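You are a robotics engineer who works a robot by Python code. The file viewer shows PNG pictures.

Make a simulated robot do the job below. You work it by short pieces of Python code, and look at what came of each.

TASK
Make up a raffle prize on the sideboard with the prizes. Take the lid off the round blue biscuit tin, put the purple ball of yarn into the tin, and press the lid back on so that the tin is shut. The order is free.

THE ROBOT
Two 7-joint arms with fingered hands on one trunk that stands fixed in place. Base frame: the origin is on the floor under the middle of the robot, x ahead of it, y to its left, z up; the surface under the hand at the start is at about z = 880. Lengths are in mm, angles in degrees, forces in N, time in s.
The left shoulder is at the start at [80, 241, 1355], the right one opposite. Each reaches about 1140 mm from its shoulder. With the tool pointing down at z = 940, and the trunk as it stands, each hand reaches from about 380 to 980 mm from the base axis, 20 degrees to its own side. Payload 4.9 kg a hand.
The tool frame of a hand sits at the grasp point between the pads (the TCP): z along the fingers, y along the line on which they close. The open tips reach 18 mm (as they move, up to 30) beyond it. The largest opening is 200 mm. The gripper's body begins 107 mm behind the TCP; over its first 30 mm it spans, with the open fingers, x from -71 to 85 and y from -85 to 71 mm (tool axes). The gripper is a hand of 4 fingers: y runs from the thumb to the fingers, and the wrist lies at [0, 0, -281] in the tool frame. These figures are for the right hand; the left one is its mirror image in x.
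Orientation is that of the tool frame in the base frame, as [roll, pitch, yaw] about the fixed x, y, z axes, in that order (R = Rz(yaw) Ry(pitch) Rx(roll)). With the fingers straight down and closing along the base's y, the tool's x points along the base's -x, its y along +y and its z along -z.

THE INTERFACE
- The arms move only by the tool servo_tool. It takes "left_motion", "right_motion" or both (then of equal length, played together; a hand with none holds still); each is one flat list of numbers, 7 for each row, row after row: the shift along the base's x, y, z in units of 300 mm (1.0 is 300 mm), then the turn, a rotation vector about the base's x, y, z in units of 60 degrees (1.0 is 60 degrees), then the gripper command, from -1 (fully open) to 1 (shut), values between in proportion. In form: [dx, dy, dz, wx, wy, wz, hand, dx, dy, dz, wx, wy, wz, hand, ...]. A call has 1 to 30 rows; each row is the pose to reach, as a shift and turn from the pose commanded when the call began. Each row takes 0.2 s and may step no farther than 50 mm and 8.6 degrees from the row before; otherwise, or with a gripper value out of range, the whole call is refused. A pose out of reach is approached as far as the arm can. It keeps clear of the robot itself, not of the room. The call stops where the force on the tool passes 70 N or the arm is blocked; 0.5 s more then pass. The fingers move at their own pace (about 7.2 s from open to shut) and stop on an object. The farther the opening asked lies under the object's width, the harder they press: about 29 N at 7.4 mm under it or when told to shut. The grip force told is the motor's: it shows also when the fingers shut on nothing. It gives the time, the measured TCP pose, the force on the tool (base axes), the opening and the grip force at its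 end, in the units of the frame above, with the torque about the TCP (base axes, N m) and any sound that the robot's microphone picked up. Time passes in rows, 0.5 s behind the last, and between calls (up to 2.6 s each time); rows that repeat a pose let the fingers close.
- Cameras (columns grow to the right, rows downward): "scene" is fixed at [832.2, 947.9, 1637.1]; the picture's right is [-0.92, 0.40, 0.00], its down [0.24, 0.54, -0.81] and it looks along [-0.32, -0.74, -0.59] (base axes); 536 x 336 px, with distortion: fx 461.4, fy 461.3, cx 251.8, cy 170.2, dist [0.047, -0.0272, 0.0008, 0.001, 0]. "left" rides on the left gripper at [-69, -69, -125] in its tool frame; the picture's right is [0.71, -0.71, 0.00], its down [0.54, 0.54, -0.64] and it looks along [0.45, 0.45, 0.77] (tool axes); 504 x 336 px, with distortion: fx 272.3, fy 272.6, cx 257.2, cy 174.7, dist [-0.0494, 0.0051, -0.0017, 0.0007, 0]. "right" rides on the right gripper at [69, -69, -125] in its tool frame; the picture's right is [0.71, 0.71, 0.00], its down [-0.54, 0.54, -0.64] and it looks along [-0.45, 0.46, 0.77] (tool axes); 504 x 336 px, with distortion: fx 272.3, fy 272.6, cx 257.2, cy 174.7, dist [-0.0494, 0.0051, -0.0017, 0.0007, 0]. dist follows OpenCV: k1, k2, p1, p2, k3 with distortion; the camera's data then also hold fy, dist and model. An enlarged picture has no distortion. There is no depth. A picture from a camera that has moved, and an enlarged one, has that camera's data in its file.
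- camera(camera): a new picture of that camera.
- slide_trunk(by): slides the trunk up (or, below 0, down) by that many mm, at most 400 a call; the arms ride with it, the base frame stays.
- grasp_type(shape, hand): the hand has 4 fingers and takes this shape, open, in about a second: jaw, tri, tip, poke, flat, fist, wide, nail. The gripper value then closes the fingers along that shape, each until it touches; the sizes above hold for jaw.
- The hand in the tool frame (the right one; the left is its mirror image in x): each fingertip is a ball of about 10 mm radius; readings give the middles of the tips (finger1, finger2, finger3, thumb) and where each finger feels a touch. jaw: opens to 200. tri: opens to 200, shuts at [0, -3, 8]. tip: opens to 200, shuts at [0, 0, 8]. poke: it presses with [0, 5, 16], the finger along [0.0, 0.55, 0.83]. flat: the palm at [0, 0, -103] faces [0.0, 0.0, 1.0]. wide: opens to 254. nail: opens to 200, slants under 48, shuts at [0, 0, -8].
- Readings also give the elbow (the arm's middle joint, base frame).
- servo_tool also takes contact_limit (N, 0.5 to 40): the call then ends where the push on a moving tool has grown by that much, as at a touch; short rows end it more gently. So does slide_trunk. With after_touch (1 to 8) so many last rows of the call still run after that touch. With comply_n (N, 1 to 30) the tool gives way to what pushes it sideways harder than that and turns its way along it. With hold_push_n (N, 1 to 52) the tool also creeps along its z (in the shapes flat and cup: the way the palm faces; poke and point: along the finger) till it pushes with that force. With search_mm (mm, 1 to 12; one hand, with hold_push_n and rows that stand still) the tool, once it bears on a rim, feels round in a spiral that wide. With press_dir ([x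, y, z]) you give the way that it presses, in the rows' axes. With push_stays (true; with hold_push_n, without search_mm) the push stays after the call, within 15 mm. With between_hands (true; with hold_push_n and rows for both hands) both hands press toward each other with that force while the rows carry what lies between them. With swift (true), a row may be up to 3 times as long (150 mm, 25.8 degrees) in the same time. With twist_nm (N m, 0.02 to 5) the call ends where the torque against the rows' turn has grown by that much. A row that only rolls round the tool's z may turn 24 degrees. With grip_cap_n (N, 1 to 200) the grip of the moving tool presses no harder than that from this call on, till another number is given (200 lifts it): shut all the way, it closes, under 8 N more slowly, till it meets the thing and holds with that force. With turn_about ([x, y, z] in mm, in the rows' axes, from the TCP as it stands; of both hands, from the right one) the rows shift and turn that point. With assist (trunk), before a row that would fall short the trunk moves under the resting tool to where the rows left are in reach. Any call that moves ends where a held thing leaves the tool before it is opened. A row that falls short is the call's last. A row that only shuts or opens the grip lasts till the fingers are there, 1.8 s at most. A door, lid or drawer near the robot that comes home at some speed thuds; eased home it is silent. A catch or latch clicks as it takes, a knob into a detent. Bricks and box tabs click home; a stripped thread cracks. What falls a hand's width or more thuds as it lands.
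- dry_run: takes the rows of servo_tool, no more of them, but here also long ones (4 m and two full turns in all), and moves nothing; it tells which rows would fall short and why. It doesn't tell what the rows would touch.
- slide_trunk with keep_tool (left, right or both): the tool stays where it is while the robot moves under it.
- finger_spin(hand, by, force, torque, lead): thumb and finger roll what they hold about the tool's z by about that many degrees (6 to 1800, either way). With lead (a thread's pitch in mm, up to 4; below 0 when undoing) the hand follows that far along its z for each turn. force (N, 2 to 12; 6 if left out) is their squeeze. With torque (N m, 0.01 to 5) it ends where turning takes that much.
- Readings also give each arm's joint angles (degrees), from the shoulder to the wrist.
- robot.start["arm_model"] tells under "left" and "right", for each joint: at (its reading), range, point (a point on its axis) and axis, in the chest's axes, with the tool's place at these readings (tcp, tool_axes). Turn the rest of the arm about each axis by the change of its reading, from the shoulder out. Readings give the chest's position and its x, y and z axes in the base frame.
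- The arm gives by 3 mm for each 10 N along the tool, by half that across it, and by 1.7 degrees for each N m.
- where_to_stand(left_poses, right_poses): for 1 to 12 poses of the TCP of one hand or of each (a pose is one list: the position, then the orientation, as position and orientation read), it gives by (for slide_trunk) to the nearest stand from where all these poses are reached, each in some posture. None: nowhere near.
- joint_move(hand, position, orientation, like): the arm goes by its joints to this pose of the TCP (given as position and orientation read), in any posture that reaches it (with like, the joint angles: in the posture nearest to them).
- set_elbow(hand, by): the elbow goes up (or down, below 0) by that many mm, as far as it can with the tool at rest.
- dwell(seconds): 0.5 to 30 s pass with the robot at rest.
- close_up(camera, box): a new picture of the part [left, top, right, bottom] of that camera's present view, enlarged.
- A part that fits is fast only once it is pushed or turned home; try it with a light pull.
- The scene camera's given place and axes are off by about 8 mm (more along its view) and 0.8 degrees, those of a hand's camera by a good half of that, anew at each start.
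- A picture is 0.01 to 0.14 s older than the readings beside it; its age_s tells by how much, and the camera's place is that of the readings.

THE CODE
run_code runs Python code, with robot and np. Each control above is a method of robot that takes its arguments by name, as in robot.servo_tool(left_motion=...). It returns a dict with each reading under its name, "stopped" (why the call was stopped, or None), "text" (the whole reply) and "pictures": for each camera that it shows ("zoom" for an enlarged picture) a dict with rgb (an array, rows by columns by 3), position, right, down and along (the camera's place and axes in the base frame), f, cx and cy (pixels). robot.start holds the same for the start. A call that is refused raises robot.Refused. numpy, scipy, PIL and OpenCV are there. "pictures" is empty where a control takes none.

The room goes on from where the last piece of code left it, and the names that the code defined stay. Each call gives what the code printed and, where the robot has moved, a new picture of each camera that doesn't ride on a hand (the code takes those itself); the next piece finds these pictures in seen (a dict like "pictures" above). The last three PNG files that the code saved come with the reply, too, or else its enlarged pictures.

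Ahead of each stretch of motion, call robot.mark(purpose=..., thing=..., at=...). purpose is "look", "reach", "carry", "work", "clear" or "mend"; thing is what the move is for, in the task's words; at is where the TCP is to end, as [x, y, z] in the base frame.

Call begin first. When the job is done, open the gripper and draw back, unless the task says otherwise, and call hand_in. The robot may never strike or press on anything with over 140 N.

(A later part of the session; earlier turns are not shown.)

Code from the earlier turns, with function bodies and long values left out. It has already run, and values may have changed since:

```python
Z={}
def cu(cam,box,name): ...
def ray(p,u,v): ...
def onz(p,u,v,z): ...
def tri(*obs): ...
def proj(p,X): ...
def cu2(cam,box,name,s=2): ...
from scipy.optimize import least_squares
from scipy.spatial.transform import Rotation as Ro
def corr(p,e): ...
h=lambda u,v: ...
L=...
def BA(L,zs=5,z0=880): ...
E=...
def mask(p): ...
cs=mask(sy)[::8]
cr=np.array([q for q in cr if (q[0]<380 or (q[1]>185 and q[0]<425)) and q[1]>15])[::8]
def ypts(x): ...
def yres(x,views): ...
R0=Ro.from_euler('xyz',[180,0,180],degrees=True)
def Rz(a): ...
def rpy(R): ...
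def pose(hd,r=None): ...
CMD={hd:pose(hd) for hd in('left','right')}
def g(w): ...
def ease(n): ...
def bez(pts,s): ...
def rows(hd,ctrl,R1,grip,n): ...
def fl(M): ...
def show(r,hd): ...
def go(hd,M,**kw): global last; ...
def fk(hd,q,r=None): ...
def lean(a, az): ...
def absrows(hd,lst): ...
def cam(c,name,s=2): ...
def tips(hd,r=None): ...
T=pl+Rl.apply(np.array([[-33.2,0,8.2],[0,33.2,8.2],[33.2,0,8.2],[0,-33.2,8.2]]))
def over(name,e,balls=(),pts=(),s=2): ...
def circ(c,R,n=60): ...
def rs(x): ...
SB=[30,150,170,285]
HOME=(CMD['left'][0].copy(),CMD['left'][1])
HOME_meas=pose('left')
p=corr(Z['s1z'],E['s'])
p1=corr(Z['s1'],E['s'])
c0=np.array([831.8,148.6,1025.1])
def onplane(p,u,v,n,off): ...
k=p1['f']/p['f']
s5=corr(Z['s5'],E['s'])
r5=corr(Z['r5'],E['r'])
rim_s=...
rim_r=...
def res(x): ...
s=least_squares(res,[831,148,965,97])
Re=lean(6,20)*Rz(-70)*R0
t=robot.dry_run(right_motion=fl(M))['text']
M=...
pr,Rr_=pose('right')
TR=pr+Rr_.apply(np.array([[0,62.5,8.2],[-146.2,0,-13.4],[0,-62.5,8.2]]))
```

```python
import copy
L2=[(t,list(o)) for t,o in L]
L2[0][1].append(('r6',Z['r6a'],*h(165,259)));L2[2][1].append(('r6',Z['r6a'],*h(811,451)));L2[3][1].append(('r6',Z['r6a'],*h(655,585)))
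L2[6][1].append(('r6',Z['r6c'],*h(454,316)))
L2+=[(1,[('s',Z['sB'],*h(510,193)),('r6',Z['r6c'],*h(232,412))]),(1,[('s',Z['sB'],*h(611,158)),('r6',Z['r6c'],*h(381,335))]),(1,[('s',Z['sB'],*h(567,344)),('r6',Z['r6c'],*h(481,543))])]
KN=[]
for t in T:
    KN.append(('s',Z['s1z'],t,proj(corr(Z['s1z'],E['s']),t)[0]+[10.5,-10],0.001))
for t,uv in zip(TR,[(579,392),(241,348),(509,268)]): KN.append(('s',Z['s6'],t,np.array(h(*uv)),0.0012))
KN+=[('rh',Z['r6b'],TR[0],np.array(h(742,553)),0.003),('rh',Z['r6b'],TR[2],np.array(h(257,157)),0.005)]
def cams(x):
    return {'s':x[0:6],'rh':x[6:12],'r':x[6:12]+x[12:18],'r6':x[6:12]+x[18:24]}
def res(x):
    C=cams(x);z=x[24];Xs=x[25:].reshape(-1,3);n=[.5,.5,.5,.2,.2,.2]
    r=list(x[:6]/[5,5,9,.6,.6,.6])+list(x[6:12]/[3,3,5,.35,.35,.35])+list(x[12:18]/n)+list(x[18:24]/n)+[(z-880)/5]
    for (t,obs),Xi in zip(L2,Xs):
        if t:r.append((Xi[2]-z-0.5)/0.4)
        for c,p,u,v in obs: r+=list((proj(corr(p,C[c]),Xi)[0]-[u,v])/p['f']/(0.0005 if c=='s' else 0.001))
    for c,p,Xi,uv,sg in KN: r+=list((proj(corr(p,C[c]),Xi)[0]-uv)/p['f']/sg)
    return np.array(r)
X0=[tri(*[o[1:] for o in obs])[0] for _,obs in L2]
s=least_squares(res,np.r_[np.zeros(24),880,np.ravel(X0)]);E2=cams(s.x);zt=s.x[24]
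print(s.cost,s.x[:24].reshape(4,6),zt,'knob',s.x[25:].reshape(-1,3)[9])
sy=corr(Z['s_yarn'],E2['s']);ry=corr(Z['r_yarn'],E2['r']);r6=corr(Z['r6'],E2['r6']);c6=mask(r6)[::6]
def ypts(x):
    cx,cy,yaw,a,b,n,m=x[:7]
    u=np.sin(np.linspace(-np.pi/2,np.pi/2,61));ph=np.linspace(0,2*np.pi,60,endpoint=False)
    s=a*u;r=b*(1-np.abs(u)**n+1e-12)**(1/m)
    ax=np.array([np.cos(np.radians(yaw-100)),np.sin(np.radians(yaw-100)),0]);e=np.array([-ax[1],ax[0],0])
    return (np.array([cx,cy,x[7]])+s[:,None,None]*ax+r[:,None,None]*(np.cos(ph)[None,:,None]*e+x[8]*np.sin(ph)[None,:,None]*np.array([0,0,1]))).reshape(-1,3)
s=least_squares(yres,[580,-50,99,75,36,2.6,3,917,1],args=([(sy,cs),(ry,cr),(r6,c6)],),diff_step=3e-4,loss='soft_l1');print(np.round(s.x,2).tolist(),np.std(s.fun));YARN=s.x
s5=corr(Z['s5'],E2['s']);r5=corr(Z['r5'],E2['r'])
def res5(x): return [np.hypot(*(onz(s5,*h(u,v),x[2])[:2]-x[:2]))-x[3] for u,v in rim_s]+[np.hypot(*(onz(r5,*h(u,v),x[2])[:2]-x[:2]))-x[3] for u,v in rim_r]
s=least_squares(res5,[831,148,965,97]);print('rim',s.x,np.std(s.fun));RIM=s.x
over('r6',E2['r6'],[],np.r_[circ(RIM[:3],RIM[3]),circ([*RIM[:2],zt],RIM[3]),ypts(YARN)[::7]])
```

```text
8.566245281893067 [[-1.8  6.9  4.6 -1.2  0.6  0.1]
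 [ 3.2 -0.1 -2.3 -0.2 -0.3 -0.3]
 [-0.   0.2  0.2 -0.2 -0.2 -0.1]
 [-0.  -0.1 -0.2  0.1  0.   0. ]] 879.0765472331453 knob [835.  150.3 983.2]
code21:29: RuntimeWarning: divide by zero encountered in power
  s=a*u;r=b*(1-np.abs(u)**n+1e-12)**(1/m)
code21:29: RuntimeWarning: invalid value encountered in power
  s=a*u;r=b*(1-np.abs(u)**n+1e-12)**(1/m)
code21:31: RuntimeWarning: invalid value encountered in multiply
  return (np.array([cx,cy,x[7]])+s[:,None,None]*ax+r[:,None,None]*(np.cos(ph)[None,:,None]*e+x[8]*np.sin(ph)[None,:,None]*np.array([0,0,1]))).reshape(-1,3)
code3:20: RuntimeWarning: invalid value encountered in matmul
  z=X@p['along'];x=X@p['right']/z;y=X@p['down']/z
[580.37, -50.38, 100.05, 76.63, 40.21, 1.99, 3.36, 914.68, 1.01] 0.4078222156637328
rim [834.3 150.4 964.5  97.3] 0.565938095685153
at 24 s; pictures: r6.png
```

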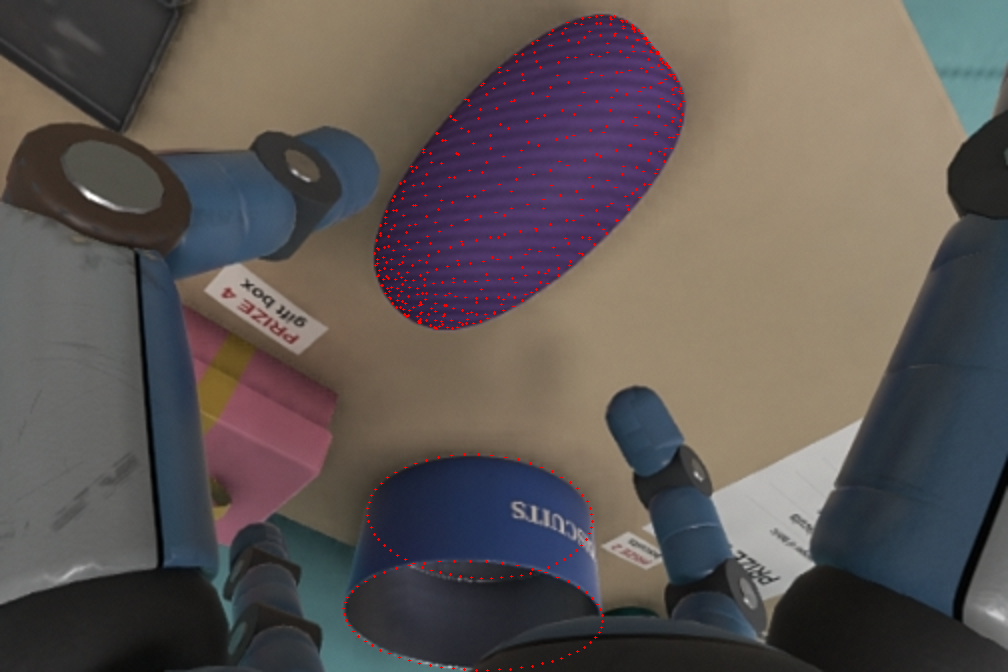

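```python
robot.mark(purpose='reach',thing='purple ball of yarn',at=[580.4,-50.4,923.5])
M=rows('right',[CMD['right'][0]+[0.6,0.3,-88.5]],R0,g(105),9)
r=go('right',M)
pr=pose('right')[0]
if np.linalg.norm(pr-[580.4,-50.4,923.5])<3.5 and not r['stopped']:
    r=go('right',rows('right',[CMD['right'][0]],None,1,2),grip_cap_n=14)
cam('right','r7');cu2('scene',[120,90,240,190],'s7');
```

```text
t 26.1 stopped None
   right_position: [579.2, -48.7, 924.4]
   right_orientation: [180.0, 0.1, 179.7]
   right_ft_force: [0.6, -1.0, -0.6]
   right_wrist_torque: [-0.01, 0.05, -0.04]
   right_width: 106.4
   right_grasp_force: 0.0
   right_shape: tip
   right_fingertips: [[145.7, -0.1, -13.2], [-0.7, 62.1, 8.4], [-146.5, -0.7, -13.5], [-0.2, -62.8, 8.0]]
   right_joint angles: [33.0, 80.3, -102.4, 112.2, 75.9, -82.4, -8.5]
   right_elbow: [470.9, -445.9, 1269.3]
   right joints allow a turn about the tool's z of: [190.0, -160.0]
   trunk travel left (down, up): [-373.0, 467.0]
   chest position: [7.8, -0.1, 1354.1]
t 29.6 stopped None
   right_position: [579.2, -48.8, 924.5]
   right_orientation: [180.0, 0.1, 179.7]
   right_ft_force: [0.2, -0.4, 0.2]
   right_mean force: [0.05, -0.19, 0.15]
   right_wrist_torque: [-0.01, -0.02, 0.0]
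   right_width: 44.9
   right_grasp_force: 14.0
   right_shape: tip
   right_fingertips: [[128.4, -0.2, -0.6], [-0.3, 27.6, 4.4], [-128.0, 0.0, 0.1], [1.2, -21.1, 5.2]]
   right_joint angles: [33.0, 80.3, -102.4, 112.2, 75.9, -82.4, -8.5]
   right_elbow: [470.9, -445.9, 1269.3]
   right joints allow a turn about the tool's z of: [190.0, -160.0]
   trunk travel left (down, up): [-373.0, 467.0]
   chest position: [7.8, -0.1, 1354.1]
at 30 s; pictures: scene, r7.png, s7.png
```

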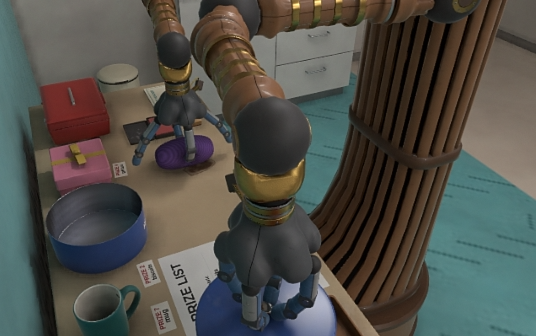

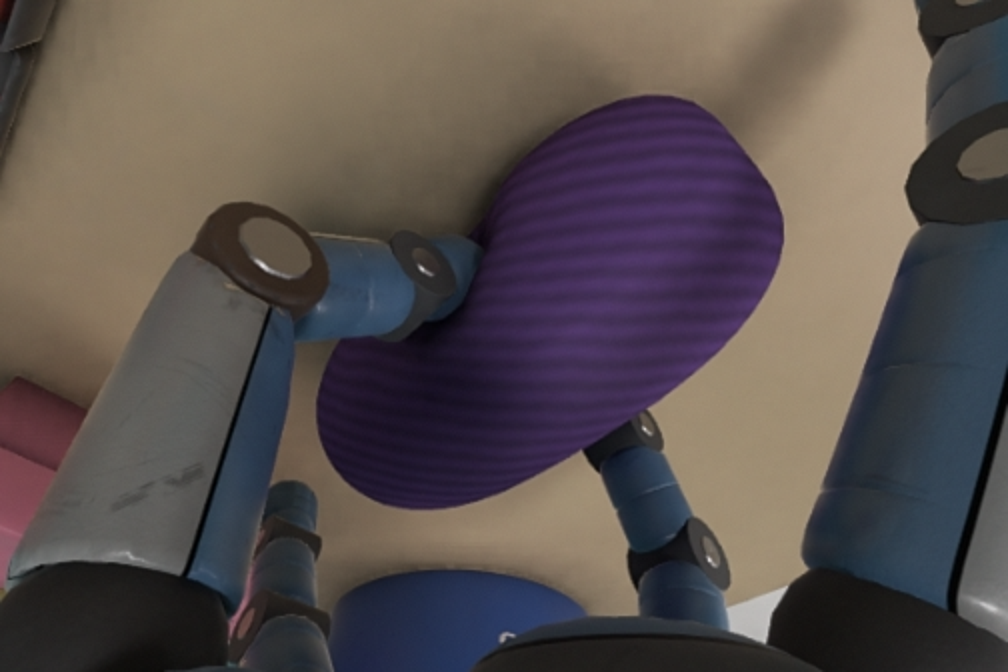

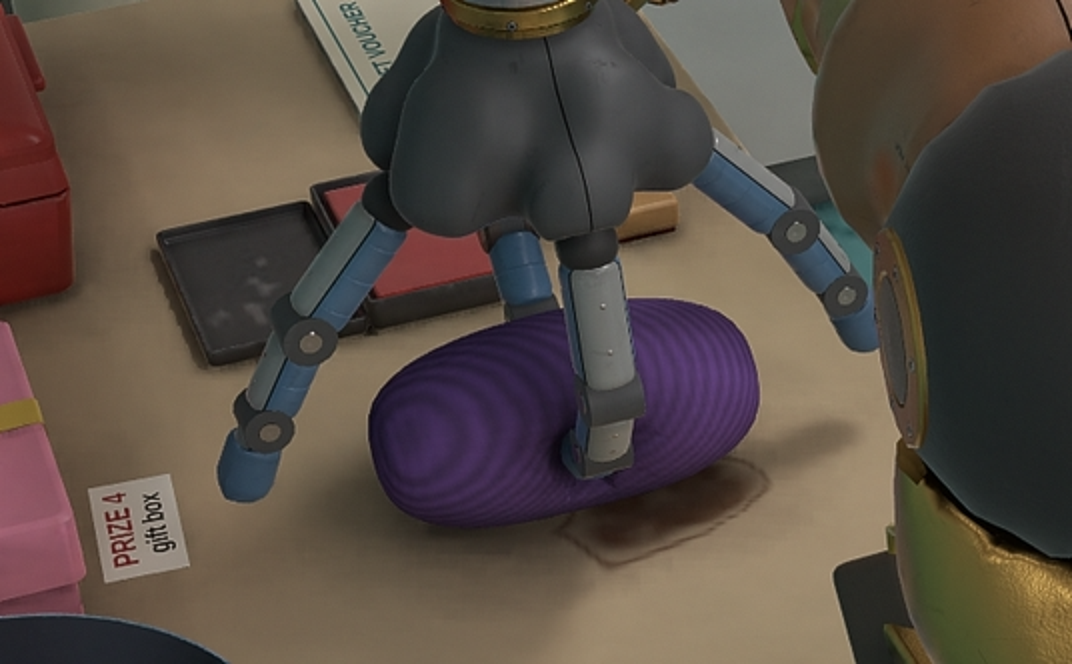

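```python
p=corr(Z['s7'],E2['s']);c0=pose('right')[0];n=np.array([0,1.,0])
for u,v,off in[(310,343,12.5),(270,432,11.5),(249,473,0),(795,232,12.5),(846,296,11.5),(858,326,0)]: print(onplane(p,u,v,n,off)-c0)
GR=c0.copy()
Re=lean(6,20)*Rz(-70)*R0
ye=Re.apply([0,1,0]);TC=np.array([834.8,150.7,0])
tgt=TC+[0,0,1022]-ye*2
N=24
M=rows('right',[CMD['right'][0]+[0,0,170],[660,20,1060],[790,118,1065],tgt],Re,1,N)
# start the turn once the hand is off the table
s=np.clip((np.arange(1,N+1)-4)/(N-4),0,1);M[:,3:6]=((1-np.cos(np.pi*s))/2)[:,None]*M[-1,3:6]
for m in M:
    pp=CMD['right'][0]+m[:3]*300;RR=Ro.from_rotvec(np.radians(m[3:6]*60))*CMD['right'][1]
    print(pp,pp+RR.apply([-128,0,0]),pp+RR.apply([128,0,0]))
print(robot.dry_run(right_motion=fl(M))['text'])
```

```text
[98.5 12.5 60.9]
[118.6  11.5  24.8]
[127.5   0.    0.4]
[-96.8  12.5  61.4]
[-117.9   11.5   25.1]
[-127.1   -0.     1.1]
[580.6 -48.7 923.3] [708.6 -48.7 923.3] [452.6 -48.7 923.3]
[580.7 -48.7 928.6] [708.7 -48.7 928.6] [452.7 -48.7 928.6]
[580.9 -48.5 937.3] [708.9 -48.5 937.3] [452.9 -48.5 937.3]
[581.5 -47.9 949.3] [709.5 -47.9 949.3] [453.5 -47.9 949.3]
[583.  -46.7 964.2] [711.  -47.6 964.3] [455.  -45.7 964.2]
[585.9 -44.2 981.7] [713.9 -48.  981.9] [458.  -40.3 981.5]
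[ 591.4  -39.5 1000.8] [ 719.1  -48.1 1001.2] [ 463.7  -31.  1000.4]
[ 600.7  -31.8 1019.8] [ 727.8  -46.7 1020.5] [ 473.6  -16.9 1019. ]
[ 614.6  -20.3 1035.9] [ 740.6  -43.  1037. ] [ 488.7    2.5 1034.9]
[ 632.4   -5.8 1047.4] [ 756.4  -37.6 1048.8] [ 508.5   26.1 1046. ]
[ 652.4   10.4 1054.3] [ 773.4  -31.5 1055.9] [ 531.5   52.3 1052.6]
[ 673.4   27.1 1057.7] [ 790.2  -25.3 1059.6] [ 556.7   79.5 1055.8]
[ 694.6   43.9 1058.6] [ 806.   -19.1 1060.7] [ 583.3  107.  1056.6]
[ 715.6   60.3 1057.9] [ 820.4  -13.1 1060. ] [ 610.7  133.7 1055.8]
[ 735.8   76.1 1055.9] [ 833.2   -7.  1058. ] [ 638.5  159.2 1053.9]
[ 754.9   90.9 1053. ] [ 844.1   -0.9 1054.9] [ 665.7  182.6 1051.1]
[ 772.6  104.4 1049.4] [ 853.3    5.1 1051. ] [ 691.9  203.7 1047.7]
[ 788.5  116.5 1045.1] [ 860.8   10.9 1046.4] [ 716.1  222.1 1043.7]
[ 802.2  126.9 1040.3] [ 866.7   16.4 1041.4] [ 737.7  237.5 1039.3]
[ 813.6  135.5 1035.3] [ 871.    21.1 1036. ] [ 756.1  249.9 1034.6]
[ 822.3  142.1 1030.3] [ 874.    25.  1030.7] [ 770.6  259.2 1029.9]
[ 828.3  146.6 1025.9] [ 875.7   27.7 1026.1] [ 781.   265.5 1025.7]
[ 831.8  149.2 1022.9] [ 876.5   29.2 1022.9] [ 787.1  269.1 1022.8]
[ 832.9  150.  1021.8] [ 876.7   29.7 1021.8] [ 789.2  270.3 1021.8]
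every row is in reach
right fingertips at the last pose, as now bent (base frame): [[787.0, 270.0, 1023.0], [858.0, 159.0, 1022.0], [875.0, 29.0, 1023.0], [812.0, 143.0, 1016.0]]
at 30 s; pictures: scene
```

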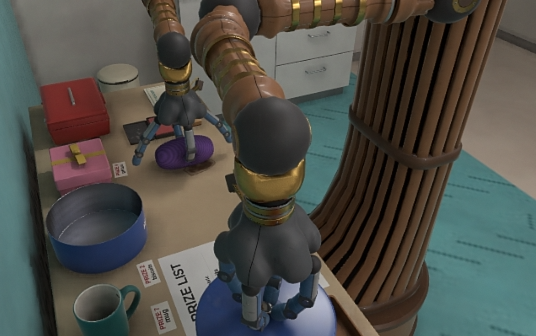

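```python
robot.mark(purpose='carry',thing='purple ball of yarn',at=[833,150,927])
r=go('right',M)
cam('right','r8');cu2('scene',[20,110,180,285],'s8');
over('r8',E2['rh'],[],circ(RIM[:3],RIM[3]))
```

```text
t 35.7 stopped None
   right_position: [831.3, 149.6, 1023.9]
   right_orientation: [174.0, 0.3, 110.3]
   right_ft_force: [-0.1, -0.2, -0.6]
   right_wrist_torque: [0.02, -0.02, 0.0]
   right_width: 36.2
   right_grasp_force: 13.8
   right_shape: tip
   right_fingertips: [[114.1, -0.3, 5.3], [0.6, 23.9, 4.2], [-114.3, -1.1, 5.8], [0.0, -16.6, 5.3]]
   right_joint angles: [-3.3, 85.6, -88.4, 51.3, 81.7, -83.5, 34.6]
   right_elbow: [525.0, -174.1, 1325.3]
   right joints allow a turn about the tool's z of: [140.0, -200.0]
   trunk travel left (down, up): [-373.0, 467.0]
   chest position: [9.1, 2.9, 1354.5]
at 36 s; pictures: scene, s8.png, r8.png
```

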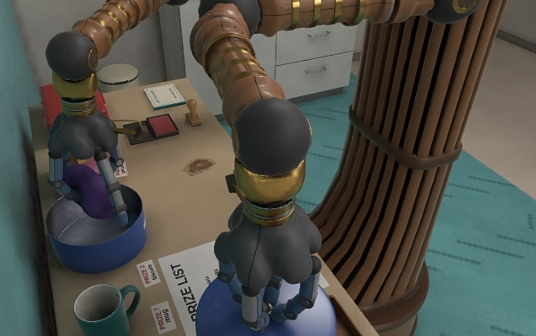

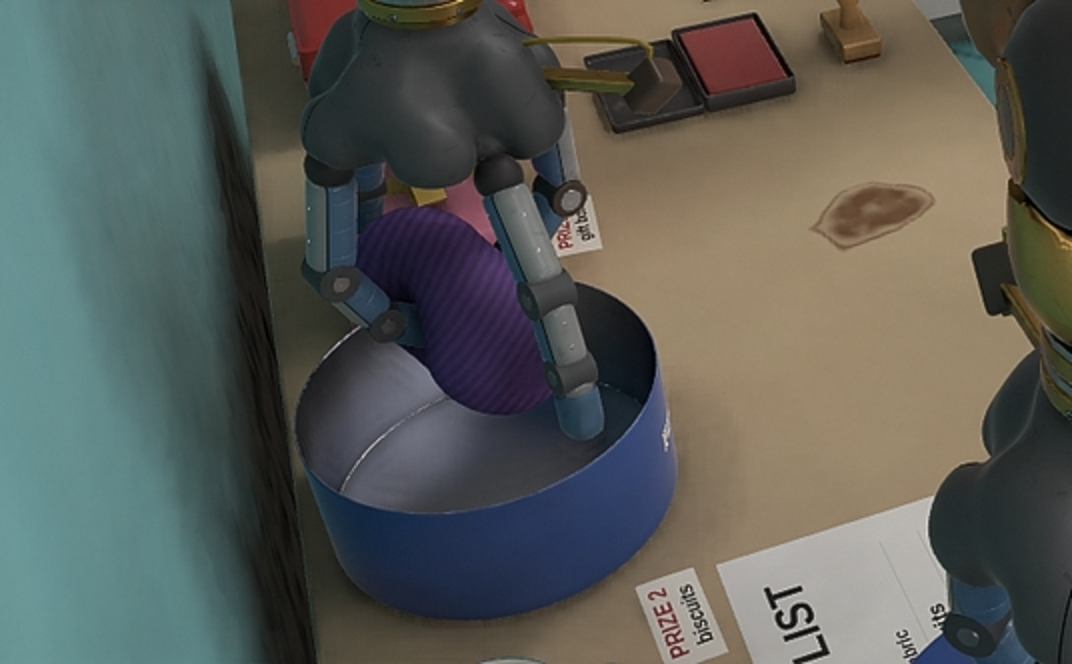

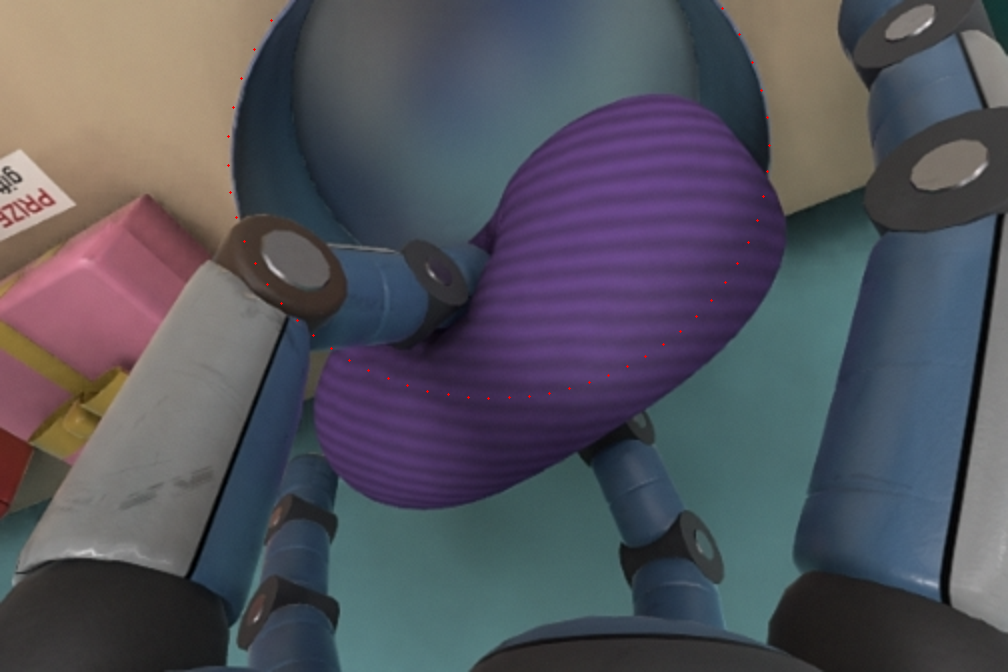

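```python
robot.mark(purpose='carry',thing='purple ball of yarn',at=[836,152,927])
c=CMD['right'][0]
M=rows('right',[c+[5,2.5,-25],c+[5,2.5,-55]],None,[1,1,1]+[g(54)]*5,8)
r=go('right',M)
cam('right','r9');cu2('scene',[20,110,180,285],'s9');
over('r9',E2['rh'],[],circ(RIM[:3],RIM[3]))
```

```text
t 37.8 stopped None
   right_position: [835.6, 153.9, 968.1]
   right_orientation: [174.1, 0.3, 110.3]
   right_ft_force: [1.4, -0.4, 0.7]
   right_wrist_torque: [-0.03, -0.02, -0.01]
   right_width: 53.0
   right_grasp_force: 0.0
   right_shape: tip
   right_fingertips: [[145.5, -0.4, -12.4], [0.0, 37.7, 9.1], [-145.3, 0.2, -13.6], [-0.2, -36.0, 8.5]]
   right_joint angles: [-5.3, 82.2, -90.0, 46.8, 80.6, -79.5, 32.6]
   right_elbow: [517.7, -158.7, 1294.7]
   right joints allow a turn about the tool's z of: [140.0, -200.0]
   trunk travel left (down, up): [-373.0, 467.0]
   chest position: [8.2, 4.1, 1354.6]
at 38 s; pictures: scene, s9.png, r9.png
```

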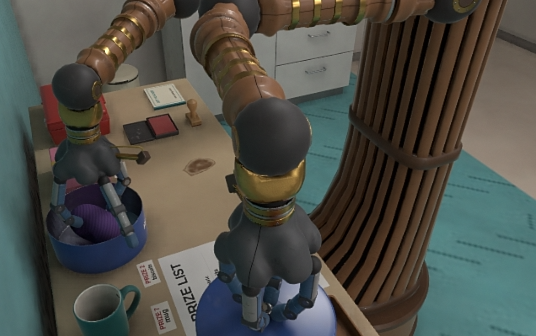

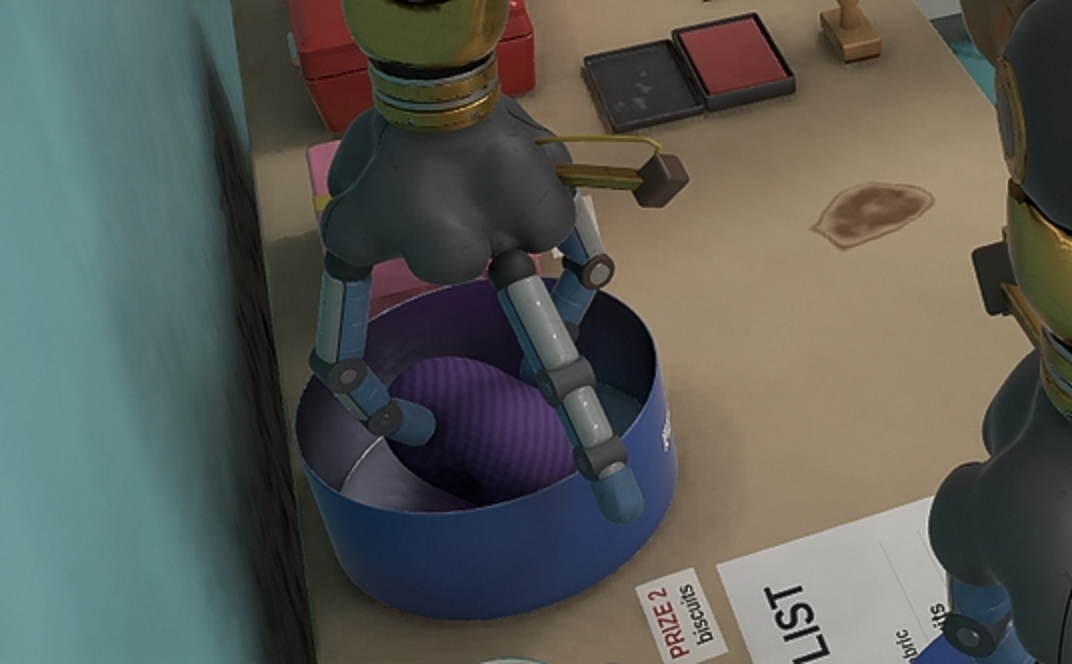

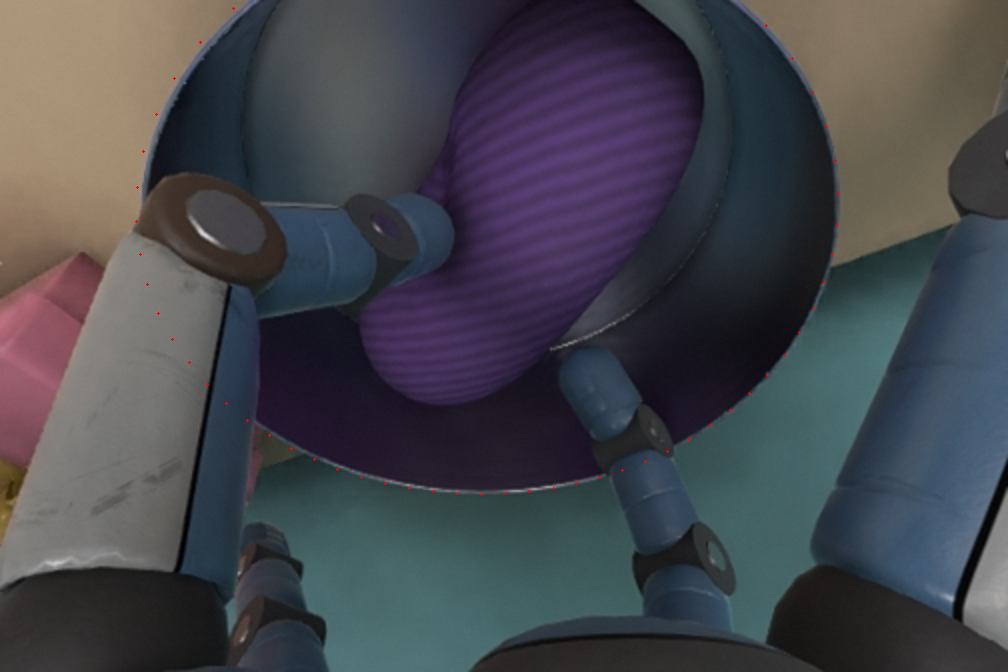

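```python
robot.mark(purpose='clear',thing='purple ball of yarn',at=[720,-200,1110])
c=CMD['right'][0];N=22
M=rows('right',[c+[-10,-4,150],[760,40,1115],[720,-200,1110]],Rz(20)*R0,[g(54)]*3+[-1]*(N-3),N)
s=np.clip((np.arange(1,N+1)-4)/(N-4),0,1);M[:,3:6]=((1-np.cos(np.pi*s))/2)[:,None]*M[-1,3:6]
mx=max((c+m[:3]*300+(Ro.from_rotvec(np.radians(m[3:6]*60))*CMD['right'][1]).apply([-156,0,-13]))[0] for m in M)
t=robot.dry_run(right_motion=fl(M))['text'];print(mx,t)
if mx<925 and t.startswith('every row'):
    r=go('right',M)
    cam('right','r10');cu2('scene',SB,'s10');cam('left','l10')
```

```text
895.5824386250113 every row is in reach
right fingertips at the last pose, as now bent (base frame): [[581.0, -250.0, 1124.0], [706.0, -166.0, 1102.0], [855.0, -151.0, 1125.0], [731.0, -235.0, 1103.0]]
t 43.5 stopped None
   right_position: [716.0, -199.7, 1111.3]
   right_orientation: [179.7, 0.1, -159.8]
   right_ft_force: [-0.3, -0.1, -0.7]
   right_wrist_torque: [0.0, -0.02, 0.01]
   right_width: 198.9
   right_grasp_force: 0.1
   right_shape: tip
   right_fingertips: [[145.5, -0.4, -12.4], [-0.2, 110.1, 7.7], [-145.3, 0.2, -13.6], [0.0, -110.4, 7.6]]
   right_joint angles: [42.6, 91.4, -85.9, 97.2, 91.9, -93.4, -55.5]
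   right_elbow: [437.6, -512.7, 1366.0]
   right joints allow a turn about the tool's z of: [230.0, -110.0]
   trunk travel left (down, up): [-373.0, 467.0]
   chest position: [7.3, -0.6, 1353.0]
at 44 s; pictures: scene, r10.png, s10.png, l10.png
```

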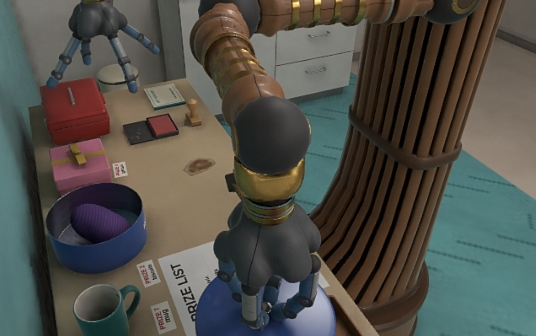

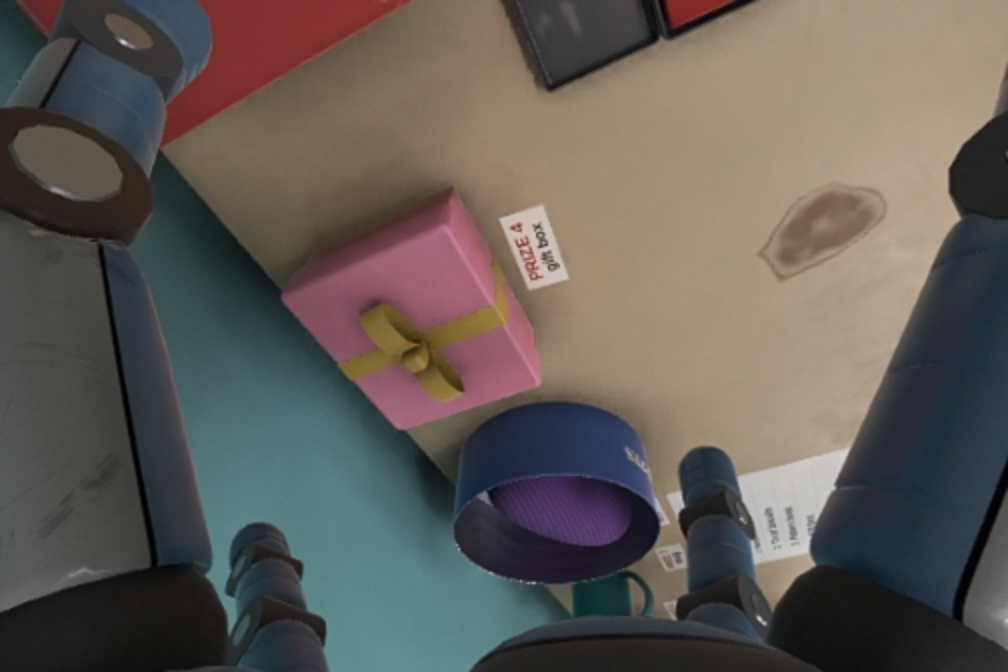

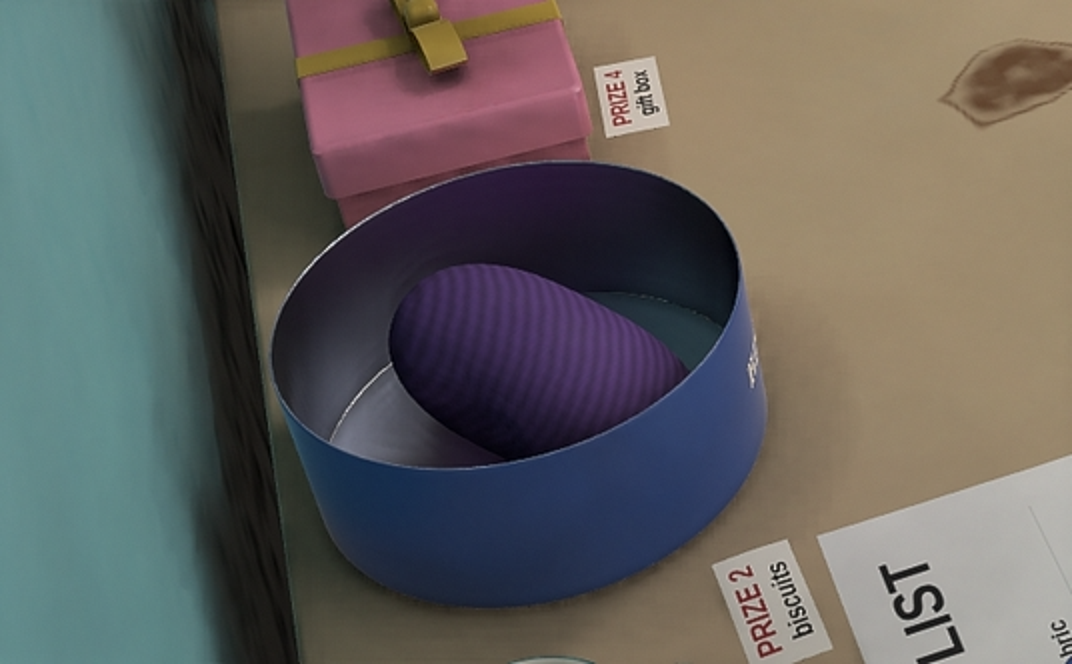

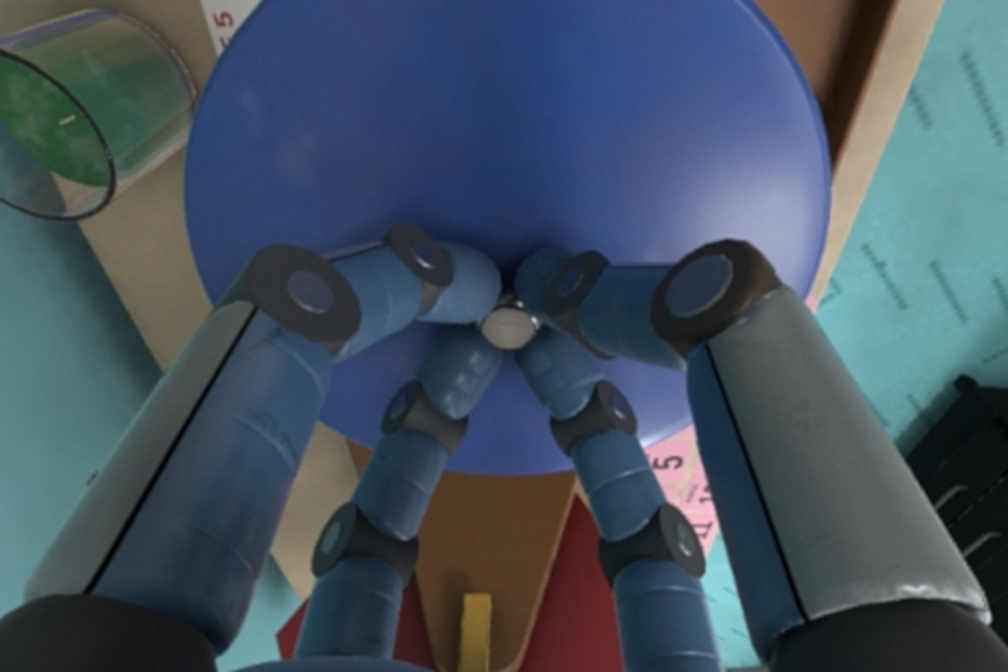

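```python
from scipy.ndimage import map_coordinates, gaussian_filter1d
pH=Z['l3'];cH=HOME_meas[0]
def lidcirc(x,ang,R=100.0):
    Rm=Ro.from_rotvec(np.radians([x[3],x[4],0]))
    return cH+[0,0,-7]+x[:3]+Rm.apply(np.c_[R*np.cos(ang),R*np.sin(ang),np.full(len(ang),-15.)])
ang=np.radians(np.arange(0,360,2.));uv=proj(pH,lidcirc(np.zeros(5),ang));U=uv*2
ok=((U[:,1]>12)&(U[:,1]<285))|((U[:,1]>440)&(U[:,0]>455)&(U[:,0]<565))|((U[:,1]>400)&(((U[:,0]>330)&(U[:,0]<368))|((U[:,0]>655)&(U[:,0]<685))))
ang=ang[ok];uv=uv[ok];tn=proj(pH,lidcirc(np.zeros(5),ang+0.01))-uv;nr=np.c_[tn[:,1],-tn[:,0]];nr/=np.linalg.norm(nr,axis=1)[:,None]
def edges(img,uv,nr,w=7):
    ts=np.arange(-w,w+.01,.1);out=[]
    for a,n in zip(uv,nr):
        q=a+ts[:,None]*n
        v=np.stack([map_coordinates(img[...,k].astype(float),[q[:,1],q[:,0]],order=1) for k in range(3)],1)
        gq=np.linalg.norm(gaussian_filter1d(v,7,axis=0,order=1),axis=1);out.append(q[np.argmax(gq)])
    return np.array(out)
def lidfit(img):
    e=edges(img,uv,nr)
    def rs(x):
        Rm=Ro.from_rotvec(np.radians([x[3],x[4],0]));n=Rm.apply([0,0,1]);c=cH+[0,0,-7]+x[:3]-15*n;r=[]
        for u,v in e:
            o,d=ray(pH,u,v);r.append(np.linalg.norm(o+d*((c-o)@n)/(d@n)-c)-100)
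        return r
    s=least_squares(rs,np.zeros(5),loss='soft_l1',f_scale=.3);return s.x,np.std(s.fun)
b=lidfit(Z['l3']['rgb']);print(b)
for n in('l4','l5','l10'):
    x,sd=lidfit(Z[n]['rgb']);print(n,np.round(x-b[0],2).tolist(),sd)
print(pose('left')[0],rpy(pose('left')[1]),CMD['left'][0],HOME_meas[0])
```

```text
(array([ 1.1,  1.8, -0.1, -0. ,  0.2]), np.float64(0.9116048589143346))
l4 [0.05, -0.17, -0.06, 0.1, 0.06] 1.4576776813704426
l5 [-0.31, 0.31, -0.12, -0.38, -0.25] 0.7565729430287584
l10 [-0.28, 0.15, -0.21, -0.66, -0.85] 0.6697254362156831
[ 646.9  590.3 1085.3] [179.9, -0.2000000000000003, 134.9] [ 650.  590. 1085.] [835.4 150.9 988.7]
at 44 s; pictures: none, as the robot has not moved
```

```python
robot.mark(purpose='carry',thing='lid of the round blue biscuit tin',at=[835.4,150.7,988.6])
Rlev=Ro.from_rotvec(np.radians([0.7,0.9,0]))*HOME[1]
M=rows('left',[[785,200,1090],HOME[0]+[-3,0,100],HOME[0]+[0.2,0,21]],Rlev,1,22)
r=go('left',M)
cam('left','l11');x,sd=lidfit(Z['l11']['rgb']);print(np.round(x-b[0],2).tolist(),sd)
cu2('scene',SB,'s11');RB2=[215,190,345,315];cu2('right',RB2,'r11');
```

```text
t 49.2 stopped None
   left_position: [834.5, 150.5, 1009.7]
   left_orientation: [-179.8, -1.2, 135.1]
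   left_ft_force: [-0.6, -0.1, -1.3]
   left_wrist_torque: [0.01, 0.01, -0.02]
   left_width: 15.9
   left_grasp_force: 29.0
   left_shape: jaw
   left_fingertips: [[-16.7, 0.0, 7.1], [0.2, 16.1, 8.2], [15.5, -0.5, 7.9], [0.3, -16.7, 8.0]]
   left_touch: [[-11.0, -0.1, 8.3], [-0.9, 9.6, 8.1], [10.1, 0.0, 8.5], [-0.5, -10.6, 7.2]]
   left_joint angles: [-39.5, 84.8, 90.2, 67.9, -86.1, -88.1, 16.7]
   left_elbow: [448.6, -7.1, 1315.2]
   left joints allow a turn about the tool's z of: [190.0, -150.0]
   trunk travel left (down, up): [-373.0, 467.0]
   chest position: [7.7, -3.1, 1354.8]
[0.74, -0.02, 0.04, -0.64, -0.12] 1.5873410261896543
at 49 s; pictures: scene, l11.png, s11.png, r11.png
```

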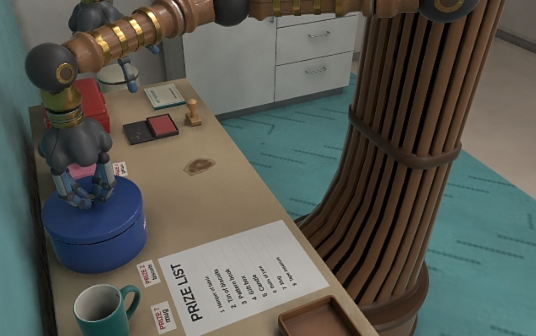

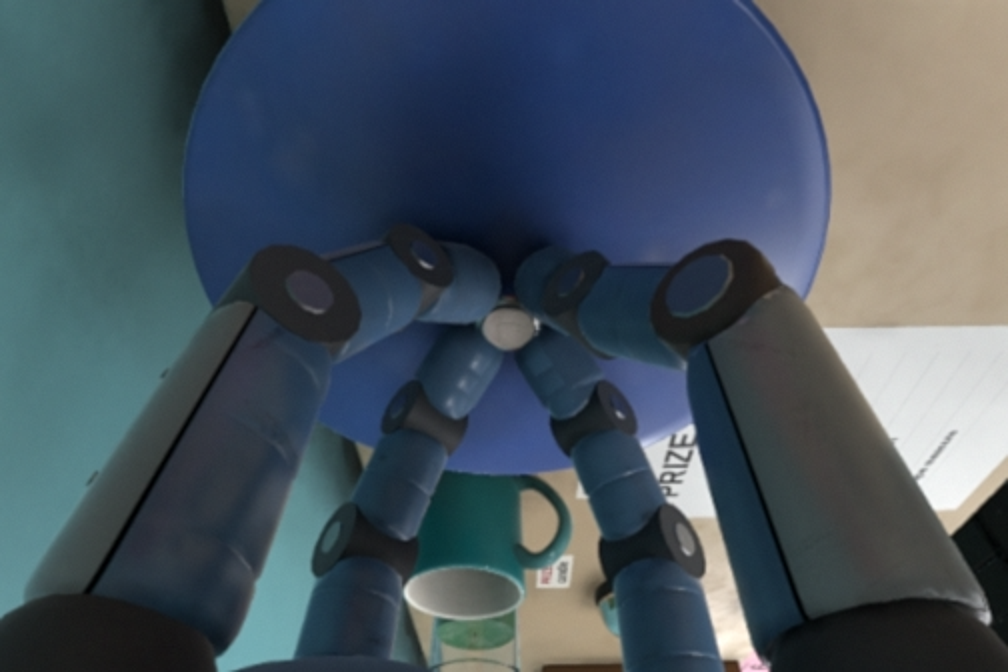

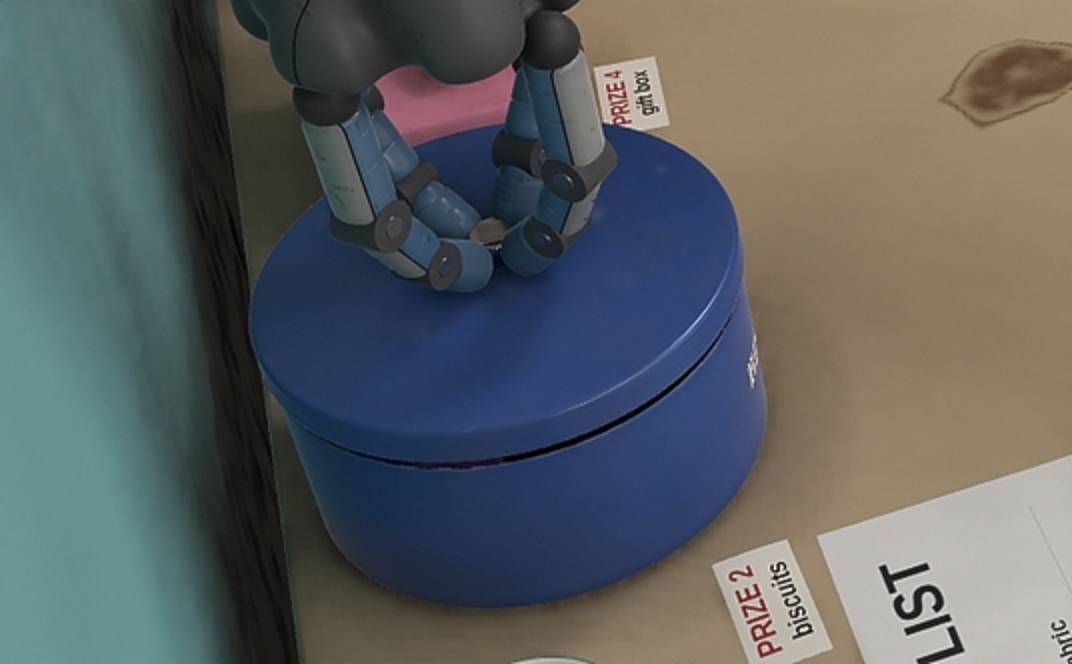

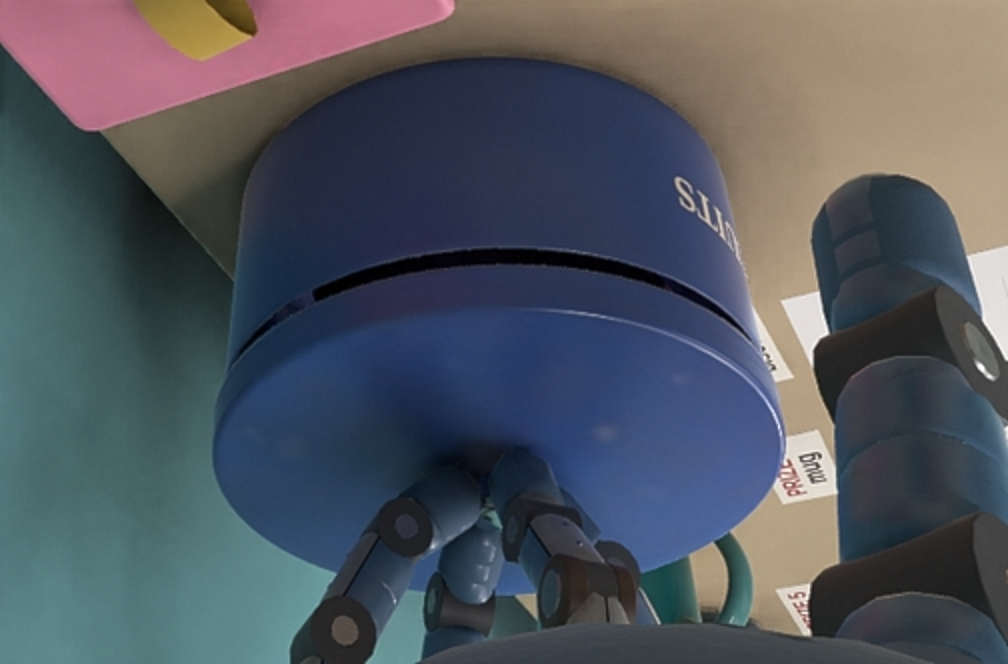

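```python
robot.mark(purpose='carry',thing='lid of the round blue biscuit tin',at=[835.4,150.7,988.6])
c=CMD['left'][0]
M=rows('left',[c+[1.0,0,-2],c+[1.0,0,-6],c+[0.9,0,-21.5]],None,1,9)
r=go('left',M,contact_limit=8)
cu2('scene',SB,'s12');cu2('right',RB2,'r12');
```

```text
t 51.5 stopped None
   left_position: [835.1, 148.9, 989.5]
   left_orientation: [-180.0, -1.3, 135.2]
   left_ft_force: [-2.2, 1.2, -0.2]
   left_wrist_torque: [0.05, 0.0, 0.01]
   left_width: 15.9
   left_grasp_force: 29.0
   left_shape: jaw
   left_fingertips: [[-16.7, 0.0, 7.1], [0.2, 16.1, 8.2], [15.5, -0.5, 7.9], [0.3, -16.7, 8.0]]
   left_touch: [[-11.9, 0.4, 8.2], [-0.5, 9.4, 8.0], [9.4, -0.4, 8.7], [-0.4, -11.1, 8.2]]
   left_joint angles: [-39.2, 83.3, 90.5, 66.8, -84.9, -87.1, 17.3]
   left_elbow: [451.6, -6.4, 1301.7]
   left joints allow a turn about the tool's z of: [190.0, -150.0]
   trunk travel left (down, up): [-373.0, 467.0]
   chest position: [7.2, -3.0, 1354.8]
at 51 s; pictures: scene, s12.png, r12.png
```

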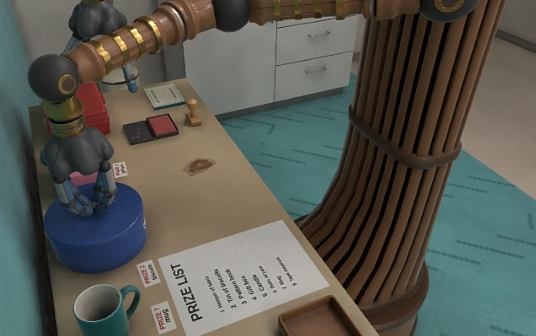

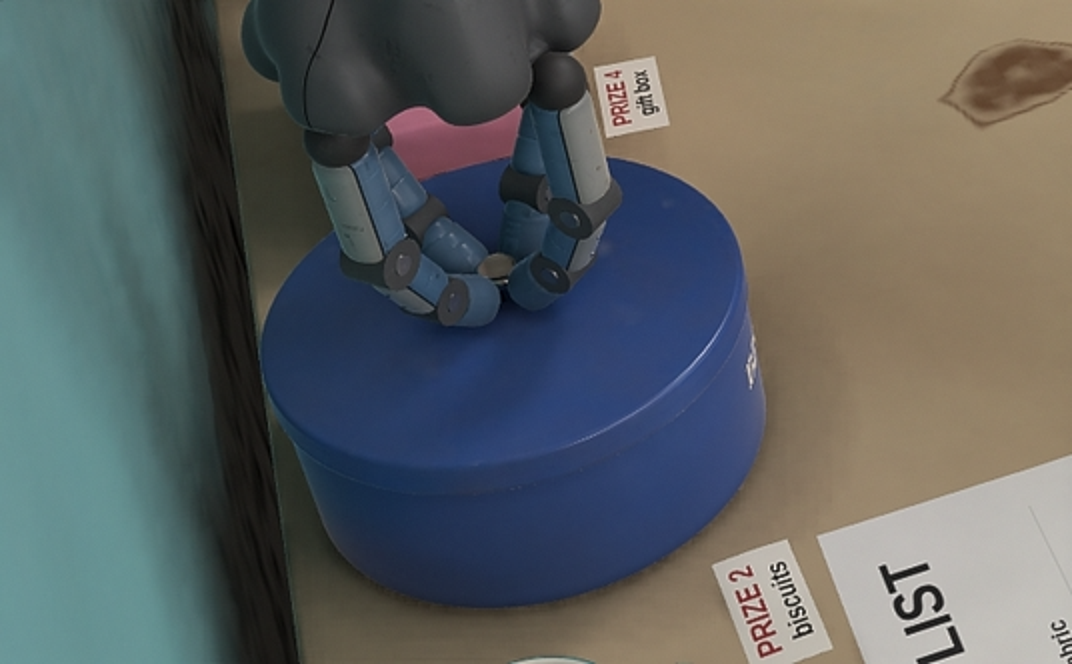

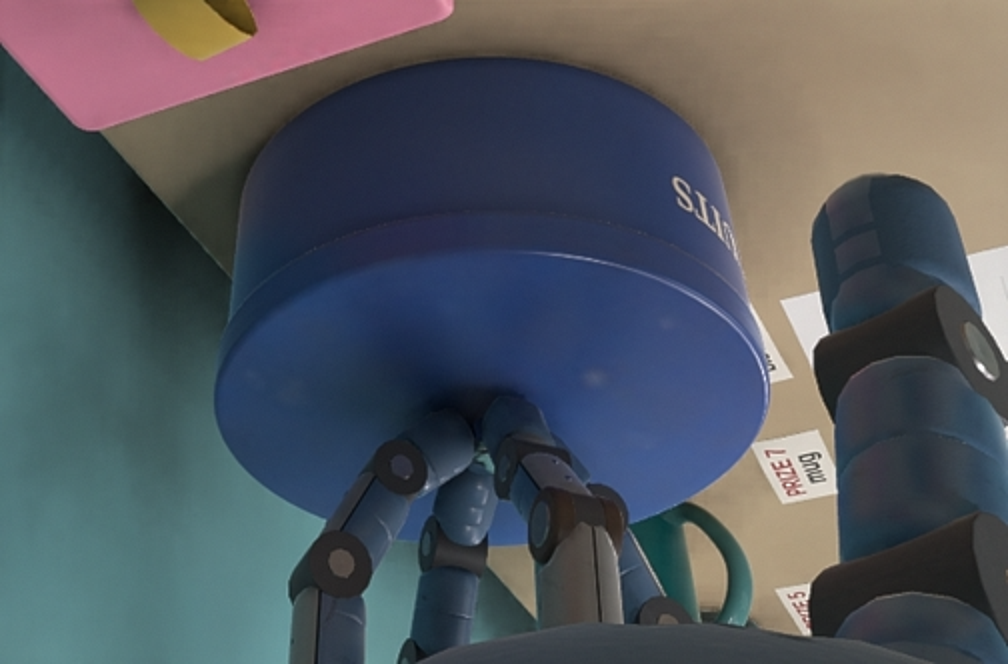

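```python
robot.mark(purpose='work',thing='lid of the round blue biscuit tin',at=[835.4,150.0,988.0])
M=rows('left',[CMD['left'][0]],None,1,6)
r=go('left',M,hold_push_n=25,press_dir=[0,0,-1])
cu2('scene',SB,'s13');cu2('right',RB2,'r13');
q=robot.camera(camera='left');print(q['text'])
```

```text
t 52.8 stopped None
   left_position: [835.9, 150.3, 988.4]
   left_orientation: [-180.0, -1.1, 135.1]
   left_ft_force: [-5.7, 1.0, 25.2]
   left_mean force: [-3.95, 1.83, 17.52]
   left_wrist_torque: [-0.05, 0.09, -0.02]
   left_width: 16.2
   left_grasp_force: 28.5
   left_shape: jaw
   left_fingertips: [[-16.7, 0.0, 7.1], [0.2, 16.1, 8.2], [15.5, -0.5, 7.9], [0.3, -16.7, 8.0]]
   left_touch: [[-10.7, -0.4, 8.1], [-2.1, 12.1, 10.3], [10.4, 0.1, 7.8], [-0.6, -13.2, 10.0]]
   left_joint angles: [-38.9, 82.9, 90.4, 66.2, -84.4, -87.0, 17.5]
   left_elbow: [450.6, -4.1, 1296.8]
   left joints allow a turn about the tool's z of: [190.0, -150.0]
   trunk travel left (down, up): [-373.0, 467.0]
   chest position: [2.9, -2.9, 1354.3]
   heard: snap
taken
at 53 s; pictures: scene, s13.png, r13.png
```

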